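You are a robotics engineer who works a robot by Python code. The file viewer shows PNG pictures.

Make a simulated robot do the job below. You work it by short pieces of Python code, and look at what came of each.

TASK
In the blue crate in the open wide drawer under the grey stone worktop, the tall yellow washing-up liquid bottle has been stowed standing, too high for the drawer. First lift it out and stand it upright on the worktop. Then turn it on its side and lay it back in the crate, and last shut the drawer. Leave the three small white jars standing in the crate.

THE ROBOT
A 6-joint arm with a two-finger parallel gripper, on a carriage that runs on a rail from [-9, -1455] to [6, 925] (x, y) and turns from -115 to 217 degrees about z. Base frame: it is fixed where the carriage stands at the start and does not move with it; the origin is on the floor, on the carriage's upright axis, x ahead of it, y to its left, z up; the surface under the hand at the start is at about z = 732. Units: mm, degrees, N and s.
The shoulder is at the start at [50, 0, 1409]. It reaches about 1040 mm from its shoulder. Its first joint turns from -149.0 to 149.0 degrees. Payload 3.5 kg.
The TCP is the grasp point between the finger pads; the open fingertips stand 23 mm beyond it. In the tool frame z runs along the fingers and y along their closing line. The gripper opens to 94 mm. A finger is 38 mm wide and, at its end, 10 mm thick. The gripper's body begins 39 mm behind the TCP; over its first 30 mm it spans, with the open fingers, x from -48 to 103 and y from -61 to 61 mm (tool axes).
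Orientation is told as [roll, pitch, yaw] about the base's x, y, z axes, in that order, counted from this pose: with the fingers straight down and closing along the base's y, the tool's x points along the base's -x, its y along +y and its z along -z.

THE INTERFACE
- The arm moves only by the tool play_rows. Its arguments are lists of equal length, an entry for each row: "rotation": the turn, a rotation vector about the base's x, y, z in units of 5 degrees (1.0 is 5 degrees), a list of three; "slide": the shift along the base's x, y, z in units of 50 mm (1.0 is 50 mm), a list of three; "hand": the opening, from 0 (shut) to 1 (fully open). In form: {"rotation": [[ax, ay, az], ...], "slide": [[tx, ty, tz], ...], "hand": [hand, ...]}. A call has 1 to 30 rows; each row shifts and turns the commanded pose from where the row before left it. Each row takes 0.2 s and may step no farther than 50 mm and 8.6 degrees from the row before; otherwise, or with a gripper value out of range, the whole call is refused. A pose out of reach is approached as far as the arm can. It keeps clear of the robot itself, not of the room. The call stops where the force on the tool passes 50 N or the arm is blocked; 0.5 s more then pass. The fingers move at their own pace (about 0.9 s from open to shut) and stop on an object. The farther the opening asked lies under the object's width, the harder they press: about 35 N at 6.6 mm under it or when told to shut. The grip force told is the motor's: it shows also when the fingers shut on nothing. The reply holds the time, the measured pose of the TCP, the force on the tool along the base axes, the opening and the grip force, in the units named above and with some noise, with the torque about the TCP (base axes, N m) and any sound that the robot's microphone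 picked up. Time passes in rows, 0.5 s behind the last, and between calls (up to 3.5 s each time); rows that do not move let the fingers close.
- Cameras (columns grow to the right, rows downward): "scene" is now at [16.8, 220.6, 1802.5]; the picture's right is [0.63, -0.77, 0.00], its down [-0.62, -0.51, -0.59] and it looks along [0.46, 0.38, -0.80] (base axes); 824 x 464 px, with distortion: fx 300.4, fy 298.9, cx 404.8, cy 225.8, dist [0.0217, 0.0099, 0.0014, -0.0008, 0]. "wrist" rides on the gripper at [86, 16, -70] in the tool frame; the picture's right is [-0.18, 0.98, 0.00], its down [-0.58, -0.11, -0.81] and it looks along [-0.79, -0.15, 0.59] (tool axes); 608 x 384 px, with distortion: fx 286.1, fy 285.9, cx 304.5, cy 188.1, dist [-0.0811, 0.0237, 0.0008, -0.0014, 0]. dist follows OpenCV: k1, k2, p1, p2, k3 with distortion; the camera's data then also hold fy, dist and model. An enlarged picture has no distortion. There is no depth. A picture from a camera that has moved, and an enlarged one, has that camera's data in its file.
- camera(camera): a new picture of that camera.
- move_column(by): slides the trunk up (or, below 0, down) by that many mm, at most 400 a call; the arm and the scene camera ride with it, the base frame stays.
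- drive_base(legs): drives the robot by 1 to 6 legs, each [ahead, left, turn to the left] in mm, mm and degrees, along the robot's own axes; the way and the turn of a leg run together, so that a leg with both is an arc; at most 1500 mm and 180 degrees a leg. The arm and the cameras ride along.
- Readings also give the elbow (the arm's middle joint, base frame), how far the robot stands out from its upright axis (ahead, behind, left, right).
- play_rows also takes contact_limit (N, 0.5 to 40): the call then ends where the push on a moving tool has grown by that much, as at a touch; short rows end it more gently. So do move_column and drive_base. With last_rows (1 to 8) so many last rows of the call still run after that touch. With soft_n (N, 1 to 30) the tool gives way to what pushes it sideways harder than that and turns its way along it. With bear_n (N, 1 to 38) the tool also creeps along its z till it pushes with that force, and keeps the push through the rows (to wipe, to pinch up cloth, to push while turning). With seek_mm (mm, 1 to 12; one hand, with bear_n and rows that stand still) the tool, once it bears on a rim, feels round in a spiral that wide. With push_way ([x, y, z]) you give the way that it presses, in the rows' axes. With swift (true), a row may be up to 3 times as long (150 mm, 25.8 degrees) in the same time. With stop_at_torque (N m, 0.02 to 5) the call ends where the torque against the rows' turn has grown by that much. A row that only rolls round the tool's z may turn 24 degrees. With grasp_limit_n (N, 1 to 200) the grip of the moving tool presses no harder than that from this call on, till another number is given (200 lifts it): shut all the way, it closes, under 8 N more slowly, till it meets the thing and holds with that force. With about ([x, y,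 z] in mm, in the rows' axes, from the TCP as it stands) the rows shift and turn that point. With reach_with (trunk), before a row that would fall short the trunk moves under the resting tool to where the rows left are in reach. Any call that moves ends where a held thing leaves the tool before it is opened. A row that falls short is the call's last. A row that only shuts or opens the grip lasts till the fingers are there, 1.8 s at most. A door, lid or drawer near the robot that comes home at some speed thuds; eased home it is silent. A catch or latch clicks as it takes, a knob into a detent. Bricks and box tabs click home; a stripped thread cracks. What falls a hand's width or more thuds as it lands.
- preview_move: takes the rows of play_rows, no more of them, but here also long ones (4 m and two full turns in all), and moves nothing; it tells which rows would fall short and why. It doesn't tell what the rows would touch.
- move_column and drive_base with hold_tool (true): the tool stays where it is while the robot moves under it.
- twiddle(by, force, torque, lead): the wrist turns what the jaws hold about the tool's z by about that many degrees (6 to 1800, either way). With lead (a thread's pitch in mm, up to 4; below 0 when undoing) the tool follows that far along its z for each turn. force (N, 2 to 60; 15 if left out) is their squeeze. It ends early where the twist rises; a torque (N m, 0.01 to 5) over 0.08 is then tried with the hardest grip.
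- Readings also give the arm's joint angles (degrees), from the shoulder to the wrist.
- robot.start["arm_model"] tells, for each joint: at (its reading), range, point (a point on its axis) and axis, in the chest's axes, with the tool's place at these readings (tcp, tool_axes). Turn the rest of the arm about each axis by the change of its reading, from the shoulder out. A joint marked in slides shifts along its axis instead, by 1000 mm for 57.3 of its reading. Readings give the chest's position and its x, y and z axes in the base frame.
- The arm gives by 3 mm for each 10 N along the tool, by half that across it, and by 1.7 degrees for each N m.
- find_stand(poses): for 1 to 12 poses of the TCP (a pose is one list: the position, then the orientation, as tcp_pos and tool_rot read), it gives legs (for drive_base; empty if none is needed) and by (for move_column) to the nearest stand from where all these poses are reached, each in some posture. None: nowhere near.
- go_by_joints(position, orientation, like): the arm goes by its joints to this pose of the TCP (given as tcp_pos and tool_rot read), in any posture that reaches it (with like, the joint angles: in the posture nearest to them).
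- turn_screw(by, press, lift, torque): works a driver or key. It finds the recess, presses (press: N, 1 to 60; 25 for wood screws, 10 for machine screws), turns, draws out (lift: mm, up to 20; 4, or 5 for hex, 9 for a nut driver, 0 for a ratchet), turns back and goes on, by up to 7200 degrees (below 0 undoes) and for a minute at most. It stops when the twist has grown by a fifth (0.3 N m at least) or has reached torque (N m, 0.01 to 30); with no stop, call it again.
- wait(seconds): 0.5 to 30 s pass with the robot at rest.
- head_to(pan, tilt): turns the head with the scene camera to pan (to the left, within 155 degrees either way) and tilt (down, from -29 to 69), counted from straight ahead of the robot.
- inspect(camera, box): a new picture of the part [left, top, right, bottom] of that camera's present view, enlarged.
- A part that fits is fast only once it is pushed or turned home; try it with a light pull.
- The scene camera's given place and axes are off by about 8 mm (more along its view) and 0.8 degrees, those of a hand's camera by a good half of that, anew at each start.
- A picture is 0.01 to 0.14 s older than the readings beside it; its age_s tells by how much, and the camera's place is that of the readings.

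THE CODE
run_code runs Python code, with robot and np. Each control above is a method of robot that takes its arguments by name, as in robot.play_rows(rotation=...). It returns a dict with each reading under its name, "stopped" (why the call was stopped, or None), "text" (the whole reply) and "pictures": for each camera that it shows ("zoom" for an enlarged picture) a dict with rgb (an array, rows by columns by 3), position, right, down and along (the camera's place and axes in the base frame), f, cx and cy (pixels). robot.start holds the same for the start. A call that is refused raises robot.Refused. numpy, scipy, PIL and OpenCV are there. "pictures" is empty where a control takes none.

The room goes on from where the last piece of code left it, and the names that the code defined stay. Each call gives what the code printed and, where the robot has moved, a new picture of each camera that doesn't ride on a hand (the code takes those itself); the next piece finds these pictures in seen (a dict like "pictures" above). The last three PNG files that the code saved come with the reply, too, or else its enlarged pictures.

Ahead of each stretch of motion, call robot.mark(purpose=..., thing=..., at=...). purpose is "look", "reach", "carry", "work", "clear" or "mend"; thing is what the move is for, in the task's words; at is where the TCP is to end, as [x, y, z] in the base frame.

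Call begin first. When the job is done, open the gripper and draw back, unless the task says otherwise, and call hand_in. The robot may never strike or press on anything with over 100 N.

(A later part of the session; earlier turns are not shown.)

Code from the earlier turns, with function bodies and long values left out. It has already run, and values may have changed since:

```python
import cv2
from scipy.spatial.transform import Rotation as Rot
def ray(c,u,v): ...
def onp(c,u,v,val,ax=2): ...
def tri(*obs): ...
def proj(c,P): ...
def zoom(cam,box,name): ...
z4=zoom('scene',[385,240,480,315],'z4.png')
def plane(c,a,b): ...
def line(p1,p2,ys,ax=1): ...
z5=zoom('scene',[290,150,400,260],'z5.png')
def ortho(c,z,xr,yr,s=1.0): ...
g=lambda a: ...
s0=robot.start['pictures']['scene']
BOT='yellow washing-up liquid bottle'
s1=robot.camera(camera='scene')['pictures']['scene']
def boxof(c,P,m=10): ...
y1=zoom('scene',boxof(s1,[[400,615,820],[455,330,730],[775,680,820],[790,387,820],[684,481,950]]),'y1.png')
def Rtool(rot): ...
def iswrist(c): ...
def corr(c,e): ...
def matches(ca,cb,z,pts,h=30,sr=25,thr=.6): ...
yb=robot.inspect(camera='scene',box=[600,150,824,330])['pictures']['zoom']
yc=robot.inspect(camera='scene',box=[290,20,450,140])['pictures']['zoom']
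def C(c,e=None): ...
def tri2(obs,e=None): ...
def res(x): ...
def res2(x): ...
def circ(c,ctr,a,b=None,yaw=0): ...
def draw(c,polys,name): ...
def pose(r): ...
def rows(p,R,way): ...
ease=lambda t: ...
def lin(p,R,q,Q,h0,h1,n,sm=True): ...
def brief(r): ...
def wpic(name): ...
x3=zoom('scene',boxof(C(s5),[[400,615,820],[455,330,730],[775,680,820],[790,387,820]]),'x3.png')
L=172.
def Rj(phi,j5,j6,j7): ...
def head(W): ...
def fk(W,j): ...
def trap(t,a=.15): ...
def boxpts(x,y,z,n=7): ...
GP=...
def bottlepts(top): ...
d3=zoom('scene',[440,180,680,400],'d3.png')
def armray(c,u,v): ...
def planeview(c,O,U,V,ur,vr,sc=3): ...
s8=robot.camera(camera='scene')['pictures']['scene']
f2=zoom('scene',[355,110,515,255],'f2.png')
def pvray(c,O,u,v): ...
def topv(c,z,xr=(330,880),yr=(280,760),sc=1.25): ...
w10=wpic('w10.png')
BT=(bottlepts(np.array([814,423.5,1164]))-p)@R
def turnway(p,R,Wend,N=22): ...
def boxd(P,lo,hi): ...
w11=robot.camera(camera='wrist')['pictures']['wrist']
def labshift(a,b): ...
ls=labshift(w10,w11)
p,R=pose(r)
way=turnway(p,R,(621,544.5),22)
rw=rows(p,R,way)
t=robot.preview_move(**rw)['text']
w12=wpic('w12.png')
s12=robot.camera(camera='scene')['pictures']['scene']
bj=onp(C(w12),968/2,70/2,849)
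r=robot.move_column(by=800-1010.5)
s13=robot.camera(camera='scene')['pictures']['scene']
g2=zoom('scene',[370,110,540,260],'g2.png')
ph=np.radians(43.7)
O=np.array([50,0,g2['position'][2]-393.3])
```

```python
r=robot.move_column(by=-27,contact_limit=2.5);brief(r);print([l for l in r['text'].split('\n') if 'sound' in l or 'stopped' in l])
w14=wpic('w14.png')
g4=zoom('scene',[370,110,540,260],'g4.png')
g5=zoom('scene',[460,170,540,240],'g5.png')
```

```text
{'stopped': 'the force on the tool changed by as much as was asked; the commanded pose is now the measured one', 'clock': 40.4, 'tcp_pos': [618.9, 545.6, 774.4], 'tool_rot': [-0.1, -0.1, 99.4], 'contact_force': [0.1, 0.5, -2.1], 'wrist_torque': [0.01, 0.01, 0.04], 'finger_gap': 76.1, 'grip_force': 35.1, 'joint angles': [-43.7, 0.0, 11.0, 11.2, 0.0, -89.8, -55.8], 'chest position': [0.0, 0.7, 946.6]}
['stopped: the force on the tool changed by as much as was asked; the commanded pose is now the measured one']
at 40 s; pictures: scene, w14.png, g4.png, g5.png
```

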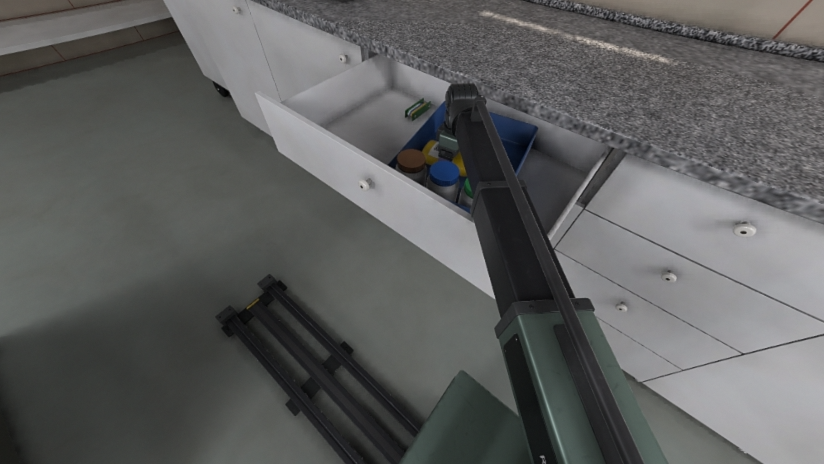

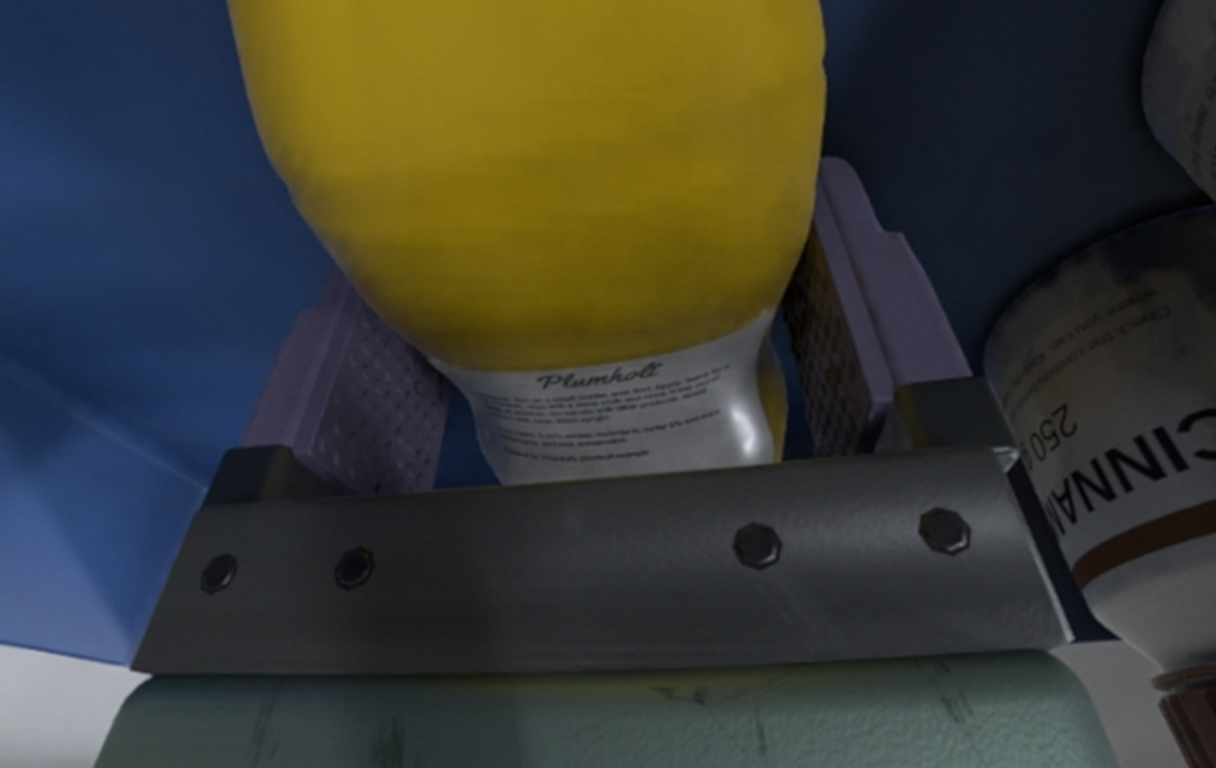

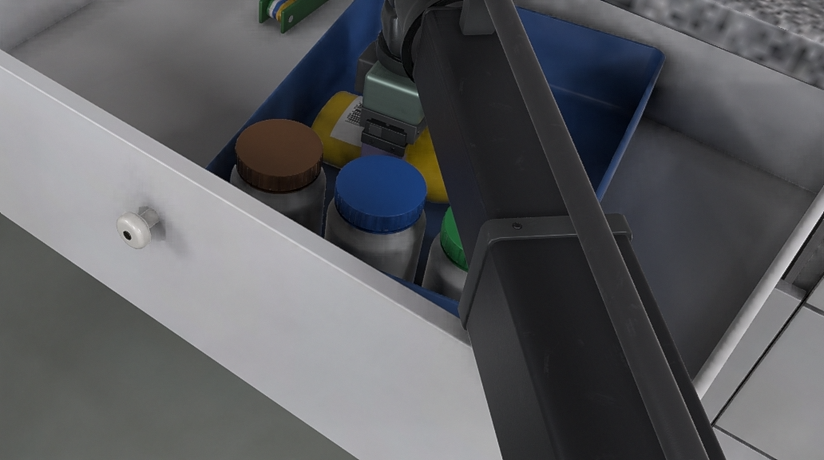

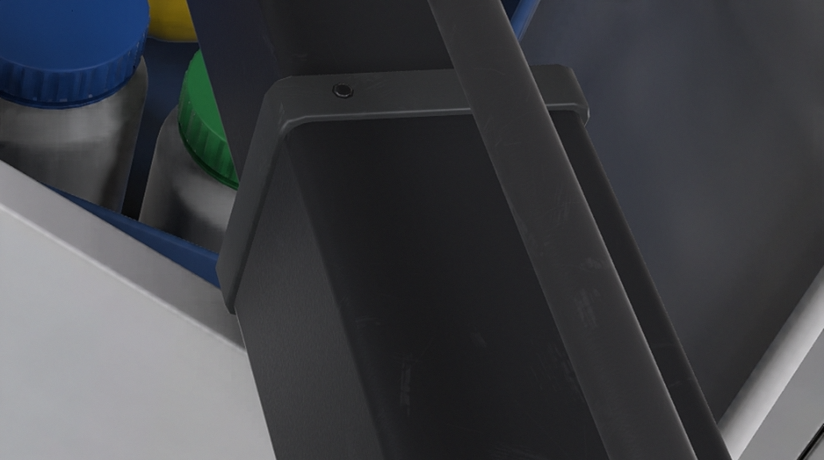

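```python
robot.mark(purpose='clear',thing=BOT,at=[620,545,850])
r=robot.play_rows(rotation=[[0,0,0]],slide=[[0,0,0]],hand=[1]);brief(r)
r=robot.move_column(by=75);print(r['text'])
w15=wpic('w15.png')
g6=zoom('scene',[370,110,540,260],'g6.png')
p,R=pose(r);W0=p-L*R[:,2];W1=np.array([326-25-23-L,605.5,W0[2]])
Q1=Rot.from_euler('z',-.4,degrees=True).as_matrix()@Rot.from_euler('y',-90,degrees=True).as_matrix()@Rtool([0,0,90]);print(Q1.round(2))
v=Rot.from_matrix(Q1@R.T).as_rotvec();N=20;way=[]
for i in range(1,N+1):
    Q=Rot.from_rotvec(v*trap(i/15,.2)).as_matrix()@R;W=W0+(W1-W0)*trap(i/N,.2);way.append((W+L*Q[:,2],Q,0))
rw=rows(p,R,way)
GA=np.vstack([GP,boxpts((-60,60),(-60,60),(-230,-110))])
OB={'top':((725,-999,905),(2000,2000,941)),'front':((349,185,700),(373,1025,902)),'jars':((430,355,730),(542,615,851)),'bottle':((570,390,730),(680,630,788))}
for (q,Q,h),a,b in zip(way,rw['rotation'],rw['slide']):print(q,round(np.linalg.norm(a)*5,1),round(np.linalg.norm(b)*50),{k:int(boxd(GA@Q.T+q,*o)) for k,o in OB.items()})
print(robot.preview_move(**rw)['text'])
print('shut knobs',tri2([(s0,727.5,385),(s8,712,251),(s13,733,238)])[0],tri2([(z5,459,47),(yc,338,388),(s13,343,67)])[0])
```

```text
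{'stopped': None, 'clock': 41.2, 'tcp_pos': [619.3, 545.5, 772.8], 'tool_rot': [-0.1, -0.1, 99.4], 'contact_force': [0.4, 0.4, 0.7], 'wrist_torque': [0.03, 0.0, 0.0], 'finger_gap': 94.0, 'grip_force': 0.1, 'joint angles': [-43.7, 0.0, 11.0, 11.2, 0.0, -89.8, -55.8], 'chest position': [-0.5, -1.0, 943.6]}
clock: 42.6
tcp_pos: [620.6, 546.0, 847.8]
tool_rot: [-0.1, -0.1, 99.4]
contact_force: [-1.0, -0.1, 0.0]
wrist_torque: [0.02, 0.0, -0.02]
finger_gap: 94.0
grip_force: 0.1
joint angles: [-43.7, 0.0, 11.0, 11.2, 0.0, -89.8, -55.8]
elbow: [545.4, 475.1, 1020.8]
trunk travel left (down, up): [-545.0, 425.0]
robot x, y, heading: [-3.0, -0.7, 0.0]
stands out: [683.0, 287.0, 1136.0, 1665.0]
chest position: [1.9, -1.0, 1020.7]
chest axes: [[1.0, 0.0, -0.0001], [0.0, 1.0, -0.0001], [0.0001, 0.0001, 1.0]]
head pan, tilt: [39.3, 53.5]
[[-0. -0.  1.]
 [-1.  0. -0.]
 [-0. -1. -0.]]
[620.3 546.8 847.8] 1.3 1 {'top': 29, 'front': 178, 'jars': 15, 'bottle': 35}
[619.5 549.  848.5] 3.8 2 {'top': 33, 'front': 173, 'jars': 13, 'bottle': 32}
[617.9 552.5 851.2] 6.3 5 {'top': 40, 'front': 162, 'jars': 11, 'bottle': 29}
[611.5 557.  857. ] 7.5 10 {'top': 55, 'front': 144, 'jars': 5, 'bottle': 28}
[600.1 561.6 865.7] 7.5 15 {'top': 66, 'front': 120, 'jars': 0, 'bottle': 32}
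[587.4 565.9 876.9] 7.5 18 {'top': 73, 'front': 98, 'jars': 0, 'bottle': 40}
[573.1 569.8 890.6] 7.5 20 {'top': 89, 'front': 78, 'jars': 0, 'bottle': 52}
[556.8 573.4 906.6] 7.5 23 {'top': 109, 'front': 60, 'jars': 0, 'bottle': 67}
[538.4 576.7 924.4] 7.5 26 {'top': 134, 'front': 47, 'jars': 9, 'bottle': 86}
[517.5 579.6 943.9] 7.5 29 {'top': 166, 'front': 38, 'jars': 27, 'bottle': 108}
[493.9 582.2 964.7] 7.5 31 {'top': 203, 'front': 35, 'jars': 48, 'bottle': 133}
[467.6 584.5 986.3] 7.5 34 {'top': 241, 'front': 39, 'jars': 70, 'bottle': 162}
[ 438.1  586.8 1004.9] 6.3 35 {'top': 268, 'front': 46, 'jars': 90, 'bottle': 191}
[ 406.5  589.7 1016.1] 3.8 34 {'top': 296, 'front': 53, 'jars': 103, 'bottle': 218}
[ 374.4  593.1 1019.8] 1.3 33 {'top': 327, 'front': 56, 'jars': 112, 'bottle': 242}
[ 342.3  596.8 1019.8] 0.0 32 {'top': 360, 'front': 56, 'jars': 125, 'bottle': 266}
[ 314.2  600.1 1019.8] 0.0 28 {'top': 388, 'front': 57, 'jars': 142, 'bottle': 288}
[ 294.1  602.4 1019.8] 0.0 20 {'top': 408, 'front': 65, 'jars': 156, 'bottle': 305}
[ 282.   603.8 1019.8] 0.0 12 {'top': 420, 'front': 71, 'jars': 164, 'bottle': 315}
[ 278.   604.3 1019.8] 0.0 4 {'top': 424, 'front': 74, 'jars': 168, 'bottle': 318}
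every row is in reach
shut knobs [ 428.    -8.9 1118.1] [ 737.7 1101.4  835.1]
at 43 s; pictures: scene, w15.png, g6.png
```

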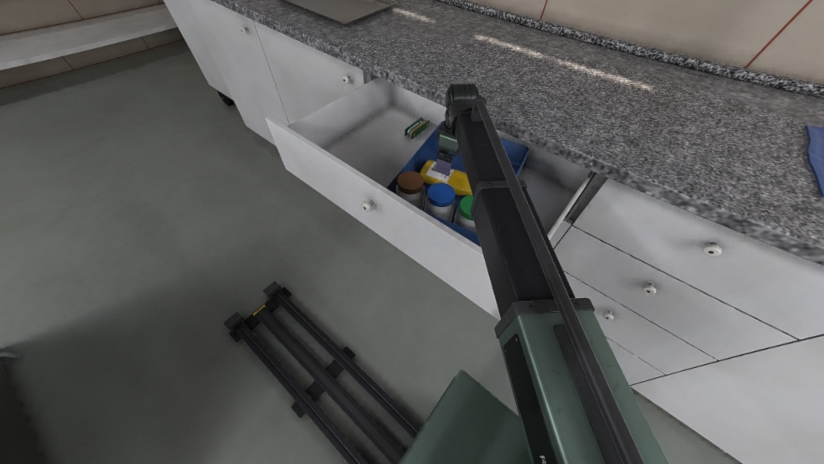

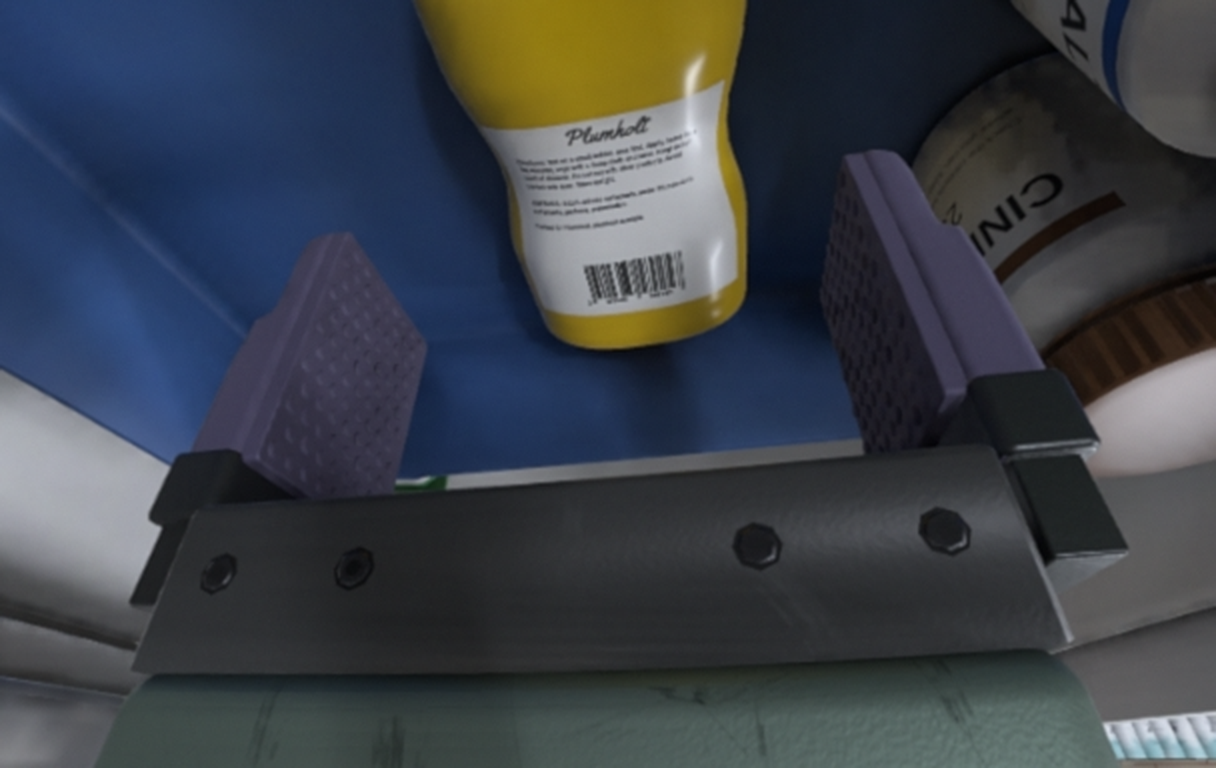

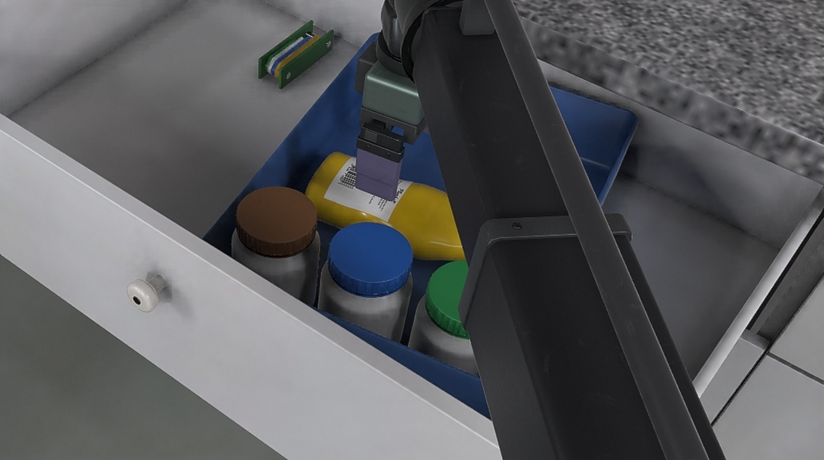

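```python
JARS=np.array([[472,572],[488,486],[503,398]])
def jard(P):
    d=np.linalg.norm(P[:,None,:2]-JARS,axis=2).min(1)-42;return np.hypot(np.maximum(d,0),np.maximum(P[:,2]-851,0)).min()
N=22;way=[]
for i in range(1,N+1):
    Q=Rot.from_rotvec(v*trap(i/15,.2)).as_matrix()@R;W=W0+(W1-W0)*trap(i/N,.36);way.append((W+L*Q[:,2],Q,0))
rw=rows(p,R,way)
for (q,Q,h),a,b in zip(way,rw['rotation'],rw['slide']):print(q,round(np.linalg.norm(a)*5,1),round(np.linalg.norm(b)*50),{k:int(boxd(GA@Q.T+q,*o)) for k,o in OB.items() if k!='jars'},int(jard(GA@Q.T+q)))
print(robot.preview_move(**rw)['text'])
print('shut knob',tri2([(s1,657,285),(s8,712,251),(s13,733,238),(d3,548,261),(yb,364,348)])[0])
```

```text
[622.  546.6 847.8] 1.3 2 {'top': 27, 'front': 179, 'bottle': 35} 41
[626.3 548.2 848.5] 3.8 5 {'top': 27, 'front': 179, 'bottle': 32} 45
[633.3 550.7 851.2] 6.3 8 {'top': 25, 'front': 177, 'bottle': 28} 51
[638.9 553.8 857. ] 7.5 9 {'top': 27, 'front': 169, 'bottle': 27} 52
[638.9 557.1 865.7] 7.5 9 {'top': 31, 'front': 155, 'bottle': 29} 50
[633.  560.6 876.9] 7.5 13 {'top': 29, 'front': 136, 'bottle': 35} 45
[620.8 564.2 890.6] 7.5 19 {'top': 41, 'front': 113, 'bottle': 44} 40
[602.1 568.1 906.6] 7.5 25 {'top': 64, 'front': 90, 'bottle': 56} 38
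[579.3 571.9 924.4] 7.5 29 {'top': 94, 'front': 70, 'bottle': 72} 36
[554.  575.3 943.9] 7.5 32 {'top': 131, 'front': 55, 'bottle': 93} 40
[526.1 578.4 964.7] 7.5 35 {'top': 172, 'front': 47, 'bottle': 118} 50
[495.4 581.3 986.3] 7.5 38 {'top': 216, 'front': 44, 'bottle': 148} 70
[ 461.5  584.1 1004.9] 6.3 39 {'top': 245, 'front': 48, 'bottle': 178} 90
[ 425.5  587.4 1016.1] 3.8 38 {'top': 278, 'front': 54, 'bottle': 206} 103
[ 391.   591.2 1019.8] 1.3 35 {'top': 311, 'front': 56, 'bottle': 231} 108
[ 361.   594.6 1019.8] 0.0 30 {'top': 341, 'front': 56, 'bottle': 252} 117
[ 335.7  597.6 1019.8] 0.0 26 {'top': 366, 'front': 56, 'bottle': 271} 129
[ 314.9  600.  1019.8] 0.0 21 {'top': 387, 'front': 57, 'bottle': 288} 142
[ 298.8  601.9 1019.8] 0.0 16 {'top': 403, 'front': 62, 'bottle': 301} 153
[ 287.2  603.2 1019.8] 0.0 12 {'top': 415, 'front': 68, 'bottle': 310} 161
[ 280.3  604.  1019.8] 0.0 7 {'top': 421, 'front': 72, 'bottle': 316} 166
[ 278.   604.3 1019.8] 0.0 2 {'top': 424, 'front': 74, 'bottle': 318} 168
every row is in reach
shut knob [714.4 -66.4 848.3]
at 43 s; pictures: scene
```

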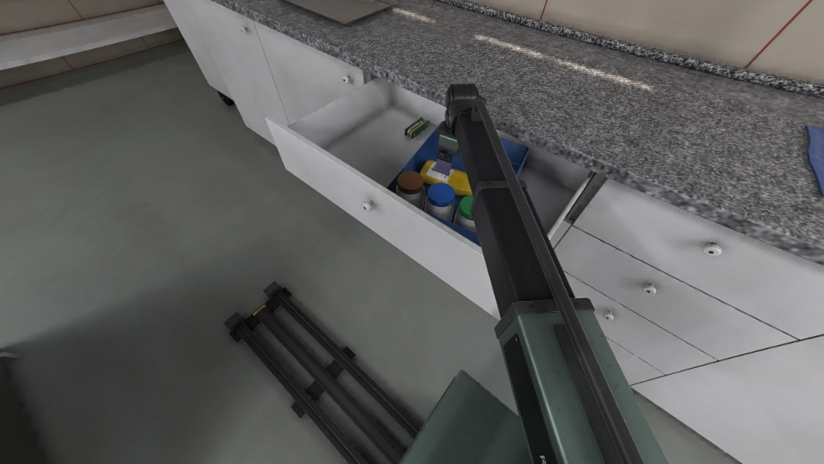

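```python
robot.mark(purpose='reach',thing='drawer',at=[303,605,842])
r=robot.play_rows(**rw);print(r['text'])
w16=wpic('w16.png')
h1=zoom('scene',[350,100,560,260],'h1.png')
```

```text
clock: 47.2
tcp_pos: [276.3, 604.0, 1020.2]
tool_rot: [-90.0, 0.2, 89.6]
contact_force: [-0.3, 0.1, 0.8]
wrist_torque: [0.0, -0.01, 0.02]
finger_gap: 0.0
grip_force: 27.1
joint angles: [-84.8, 0.0, 5.8, 6.0, -90.0, -85.2, -0.2]
elbow: [98.4, 504.7, 1020.1]
joints allow a turn about the tool's z of: [170.0, -170.0]
trunk travel left (down, up): [-545.0, 425.0]
robot x, y, heading: [-3.0, -0.7, 0.0]
stands out: [300.0, 287.0, 1136.0, 1665.0]
chest position: [1.8, -1.1, 1021.1]
chest axes: [[1.0, 0.0, 0.0], [0.0, 1.0, 0.0], [0.0, 0.0, 1.0]]
head pan, tilt: [39.3, 53.5]
at 47 s; pictures: scene, w16.png, h1.png
```

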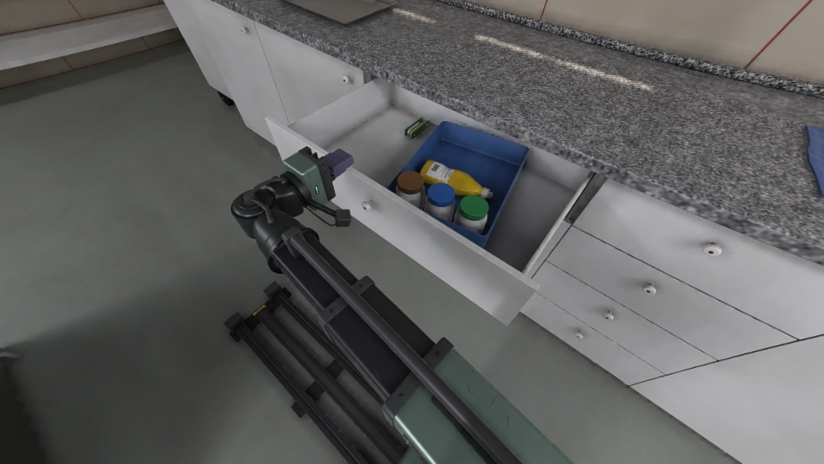

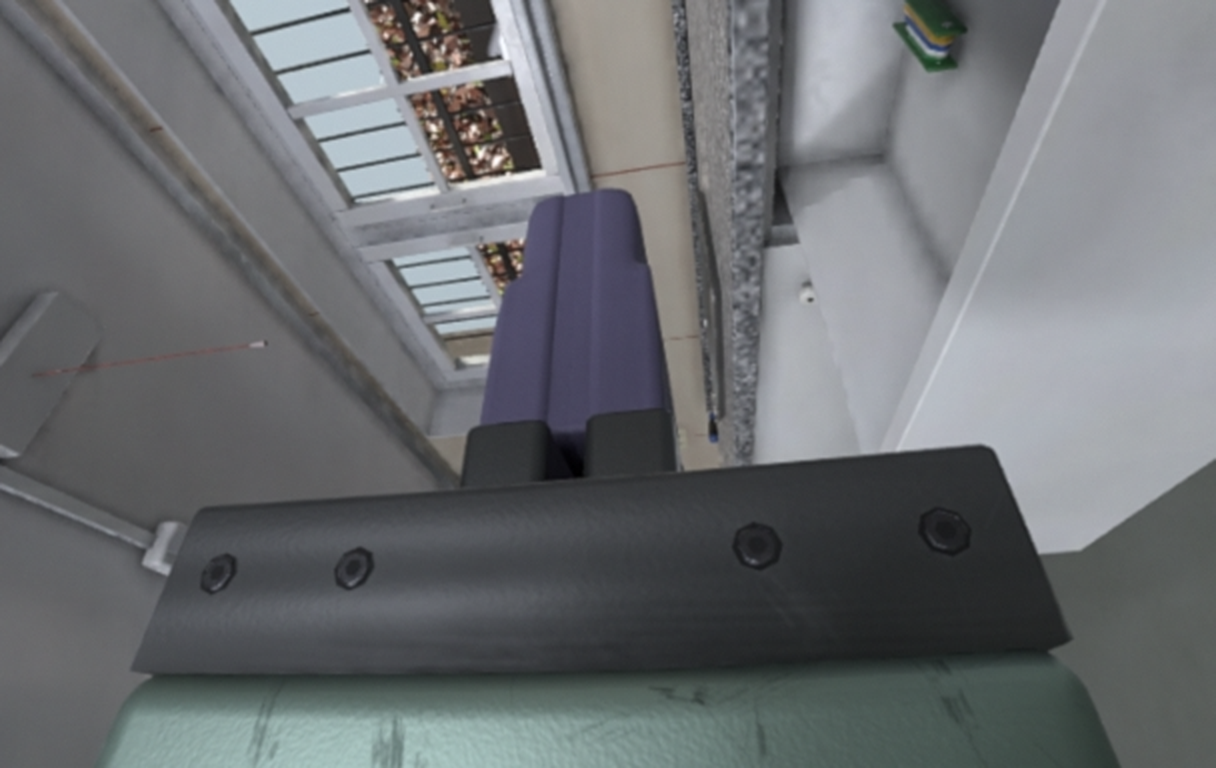

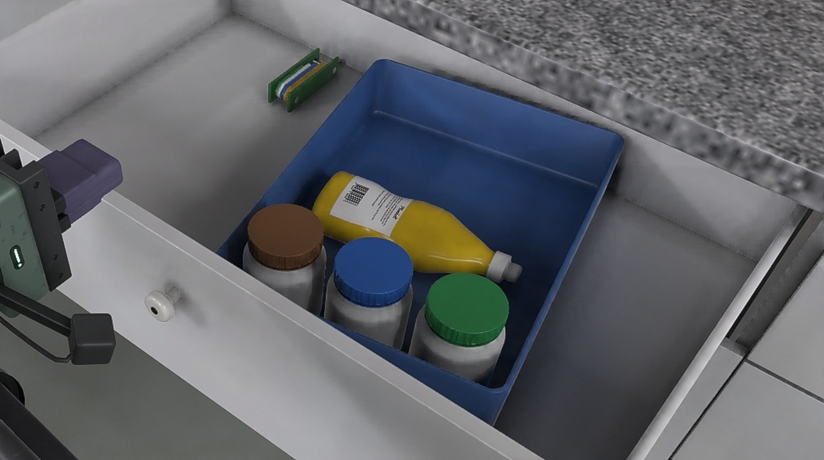

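```python
r=robot.move_column(by=841-1020.5);brief(r)
w17=wpic('w17.png')
h2=zoom('scene',[290,110,400,200],'h2.png')
print(proj(C(w17),[326,605,841.5])*2)
```

```text
{'stopped': None, 'clock': 49.6, 'tcp_pos': [276.8, 603.6, 842.0], 'tool_rot': [-90.2, 0.1, 89.6], 'contact_force': [0.6, -0.2, 1.1], 'wrist_torque': [-0.01, 0.01, 0.0], 'finger_gap': 0.0, 'grip_force': 26.9, 'joint angles': [-84.8, 0.0, 5.8, 6.0, -90.2, -85.2, -0.1], 'chest position': [0.6, -0.5, 839.1]}
[[603.3 187.3]]
at 50 s; pictures: scene, w17.png, h2.png
```

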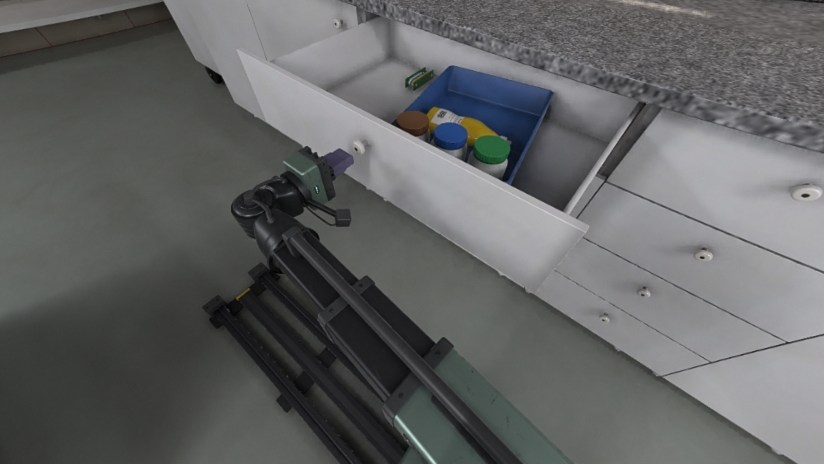

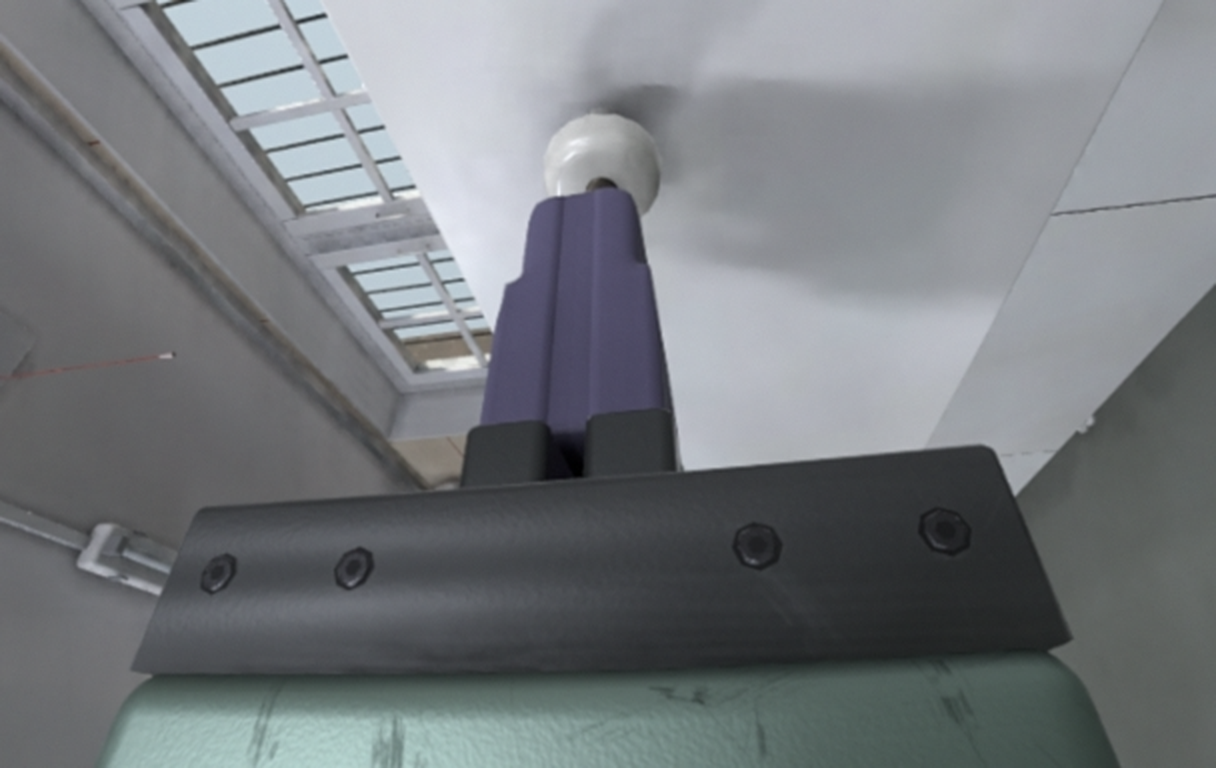

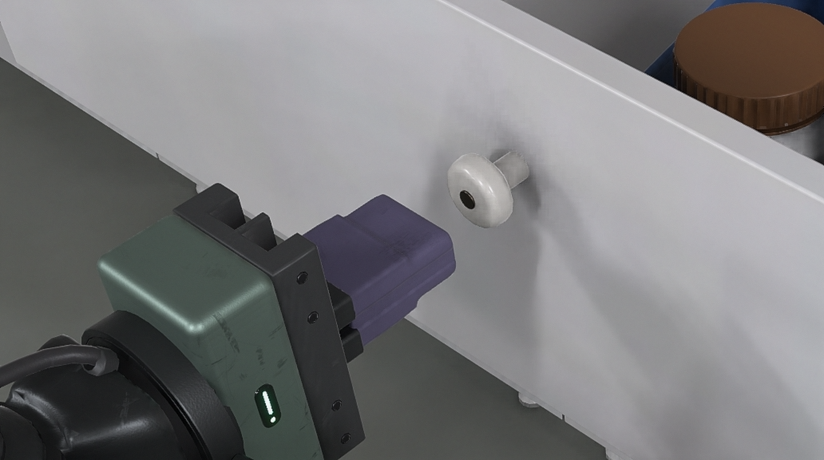

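```python
s17=robot.camera(camera='scene')['pictures']['scene']
kn=[onp(C(c),u,v_,841.5) for c,u,v_ in [(d3,548,261),(yb,364,348),(s13,733,238),(s17,805,195)]];print(kn)
xs=np.mean([k[0] for k in kn])+670*np.tan(np.radians(.4));print('shut knob x',xs)
p,R=pose(r);D=min(xs,725)-23-15-p[0];dirv=np.array([np.cos(np.radians(-.3)),np.sin(np.radians(-.3)),0])
head_=[6,9,7,5,5];mid=np.array([8,12,16]+[19]*13+[17,14,11,8,5,3.]);mid*= (D-sum(head_))/mid.sum();st=head_+mid.tolist();print(D,np.round(st))
rw=dict(rotation=[[0,0,0]]*len(st),slide=[(dirv*x/50).tolist() for x in st],hand=[0]*len(st))
t=robot.preview_move(**rw)['text'];print(t);assert 'every row' in t
robot.mark(purpose='work',thing='drawer',at=[float(xs-23),602,842])
r=robot.play_rows(**rw);print(r['text'])
w18=wpic('w18.png')
```

```text
[array([719.9, -67.7, 841.5]), array([717.7, -69.1, 841.5]), array([723.3, -70.1, 841.5]), array([718.8, -68.3, 841.5])]
shut knob x 724.6067658960848
409.80676589608476 [ 6.  9.  7.  5.  5.  9. 13. 18. 21. 21. 21. 21. 21. 21. 21. 21. 21. 21.
 21. 21. 21. 19. 16. 12.  9.  6.  3.]
every row is in reach
clock: 55.3
tcp_pos: [687.8, 601.8, 841.1]
tool_rot: [-90.2, 0.2, 89.5]
contact_force: [-0.1, -0.2, 1.4]
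wrist_torque: [0.0, 0.0, -0.02]
finger_gap: 0.0
grip_force: 27.9
joint angles: [-52.3, 0.0, 10.3, 10.4, -90.2, -52.8, -0.1]
elbow: [455.3, 524.9, 842.7]
joints allow a turn about the tool's z of: [170.0, -170.0]
trunk travel left (down, up): [-366.0, 604.0]
robot x, y, heading: [-3.0, -0.7, 0.0]
stands out: [710.0, 287.0, 1136.0, 1666.0]
chest position: [-0.2, -0.4, 841.2]
chest axes: [[1.0, 0.0, 0.0001], [0.0, 1.0, 0.0001], [-0.0001, -0.0001, 1.0]]
head pan, tilt: [39.3, 53.5]
at 55 s; pictures: scene, w18.png
```

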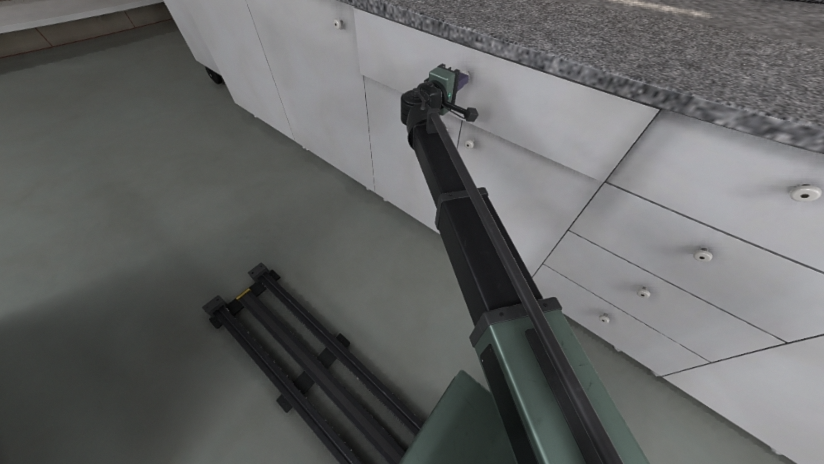

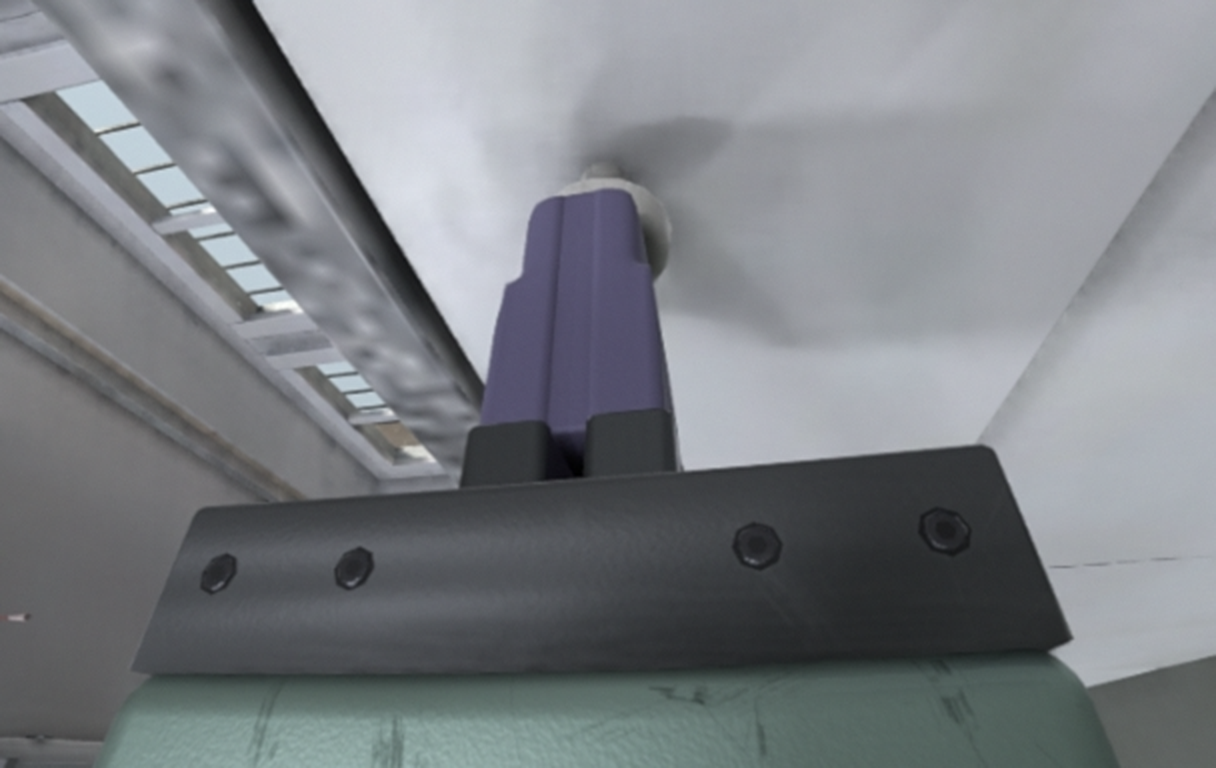

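```python
st=[3,3,3]+[2]*8
r=robot.play_rows(rotation=[[0,0,0]]*len(st),slide=[(dirv*x/50).tolist() for x in st],hand=[0]*len(st),contact_limit=14);print(r['text'])
w19=wpic('w19.png')
k1=zoom('scene',[540,80,700,240],'k1.png');k2=zoom('scene',[320,0,420,110],'k2.png')
```

```text
clock: 57.9
tcp_pos: [702.4, 600.8, 841.8]
tool_rot: [-90.1, 0.2, 89.5]
contact_force: [-1.2, -1.1, -0.8]
wrist_torque: [-0.03, -0.03, 0.08]
finger_gap: 0.0
grip_force: 27.5
joint angles: [-51.4, 0.0, 10.5, 10.7, -90.0, -51.8, -0.2]
elbow: [467.3, 525.5, 839.9]
joints allow a turn about the tool's z of: [170.0, -170.0]
trunk travel left (down, up): [-365.0, 605.0]
robot x, y, heading: [-3.0, -0.7, 0.0]
stands out: [726.0, 287.0, 1136.0, 1665.0]
chest position: [-0.3, -0.4, 841.3]
chest axes: [[1.0, -0.0003, 0.0002], [0.0003, 1.0, 0.0001], [-0.0002, -0.0001, 1.0]]
head pan, tilt: [39.3, 53.5]
heard: click
stopped in row 11: the force on the tool changed by as much as was asked; the commanded pose now lies on the row's line, as far along as the tool got
at 58 s; pictures: scene, w19.png, k1.png, k2.png
```

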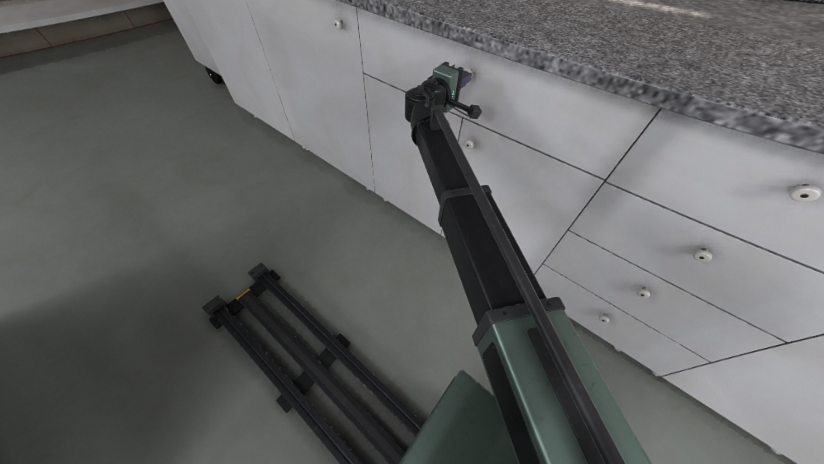

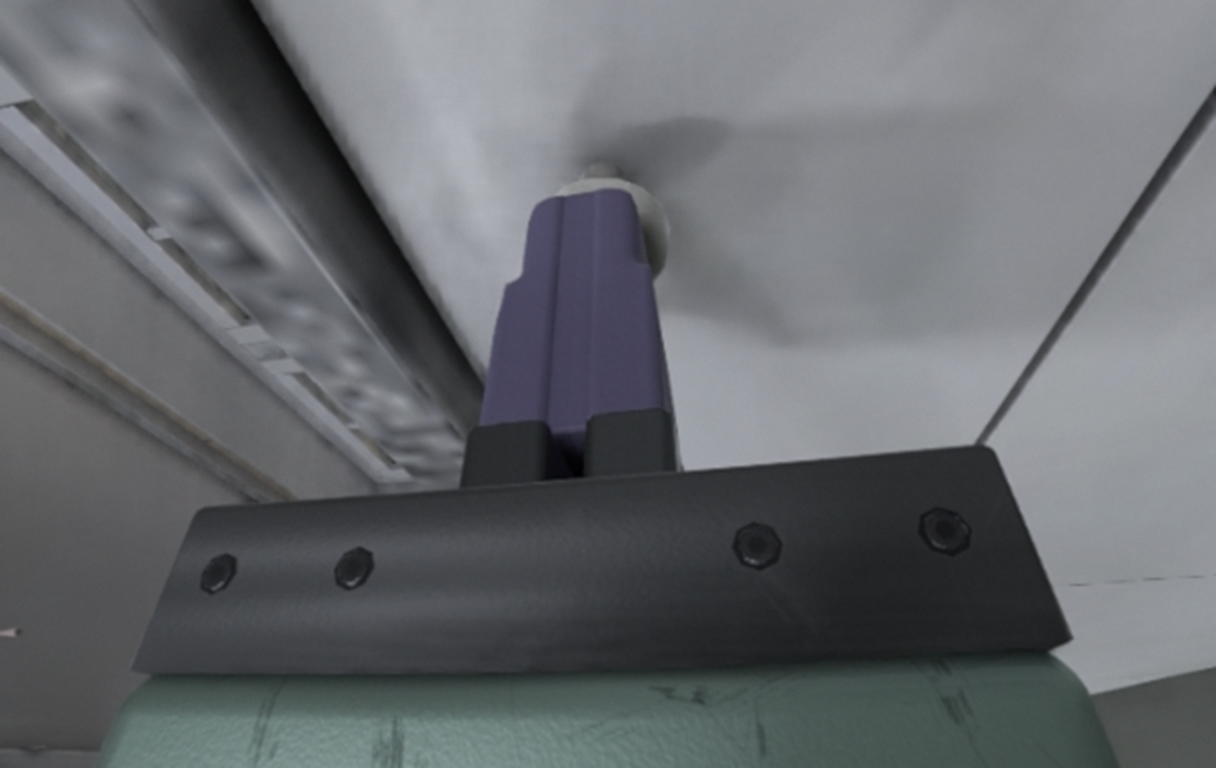

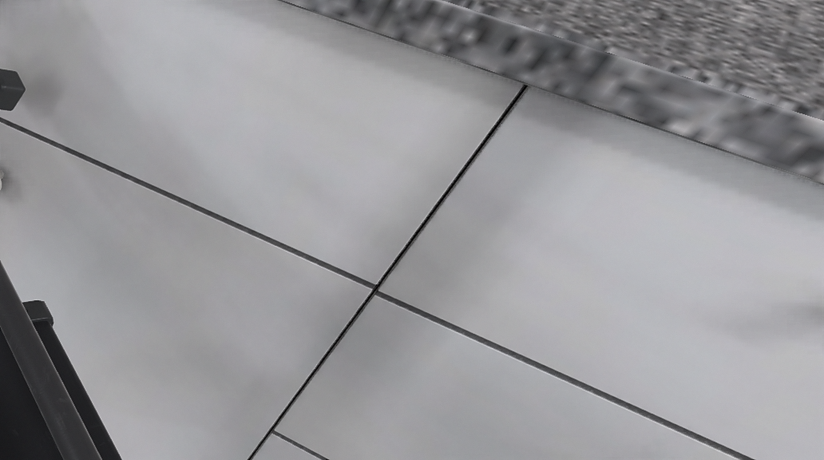

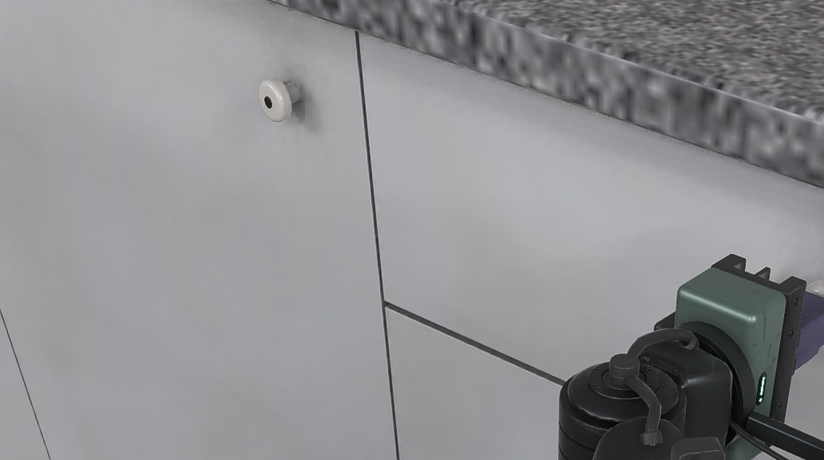

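```python
robot.mark(purpose='clear',thing='drawer',at=[562,602,842])
st=[8,18,28,32,28,18,8]
r=robot.play_rows(rotation=[[0,0,0]]*len(st),slide=[(-dirv*x/50).tolist() for x in st],hand=[0,0,1,1,1,1,1]);print(r['text'])
k1=zoom('scene',[540,80,700,240],'k1.png');k2=zoom('scene',[320,0,520,150],'k2.png');w20=wpic('w20.png')
```

```text
clock: 59.6
tcp_pos: [564.3, 602.4, 841.0]
tool_rot: [-90.2, 0.2, 89.7]
contact_force: [0.0, -0.9, 0.4]
wrist_torque: [-0.02, -0.04, 0.02]
finger_gap: 93.8
grip_force: 0.0
joint angles: [-60.4, 0.0, 8.3, 8.5, -90.1, -60.6, -0.1]
elbow: [341.2, 516.4, 838.9]
joints allow a turn about the tool's z of: [170.0, -170.0]
trunk travel left (down, up): [-365.0, 605.0]
robot x, y, heading: [-3.0, -0.7, 0.0]
stands out: [588.0, 287.0, 1136.0, 1665.0]
chest position: [-0.2, -0.4, 841.2]
chest axes: [[1.0, 0.0, 0.0001], [0.0, 1.0, 0.0], [-0.0001, 0.0, 1.0]]
head pan, tilt: [39.3, 53.5]
at 60 s; pictures: scene, k1.png, k2.png, w20.png
```

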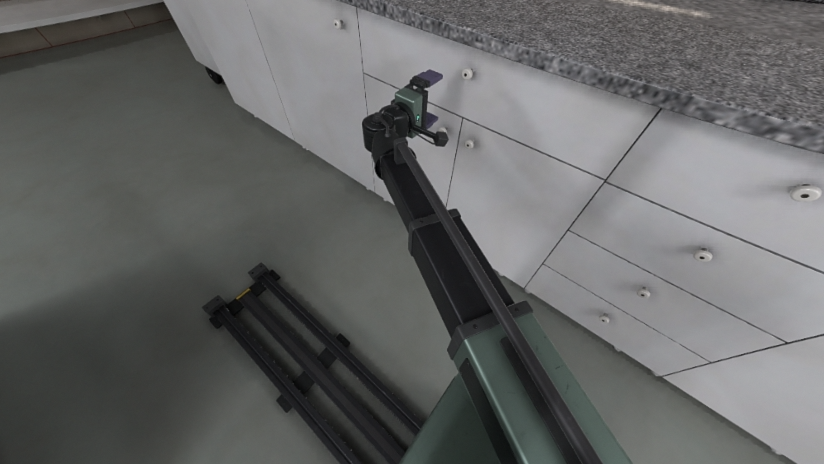

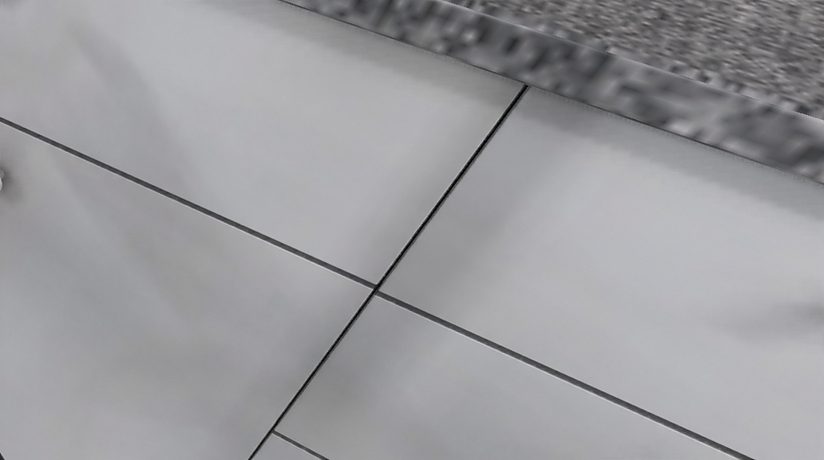

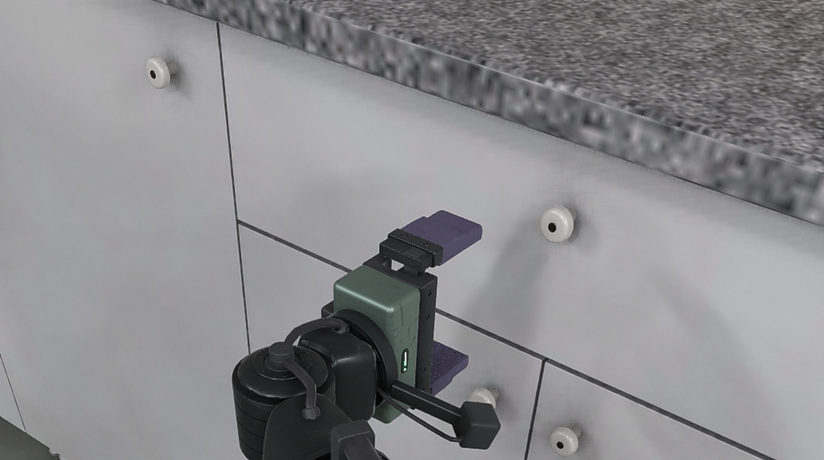

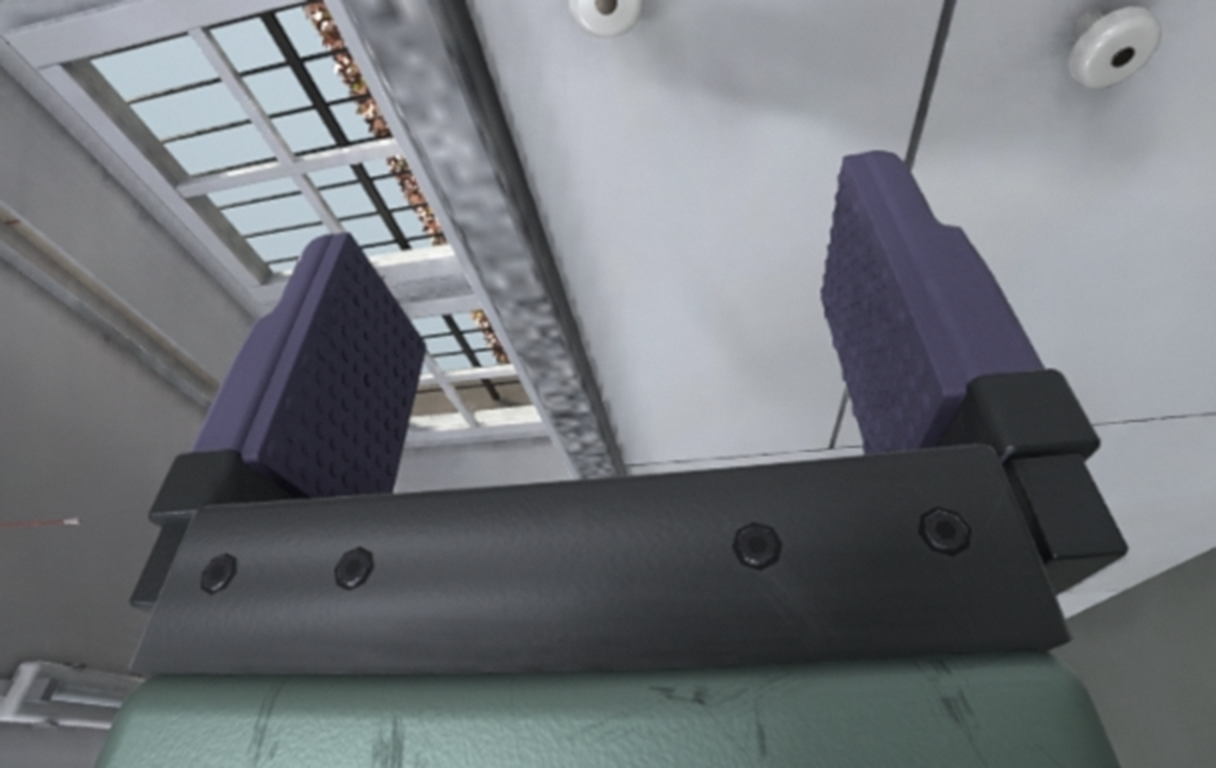

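Request:
hand_in()

```text
Handed in.
```

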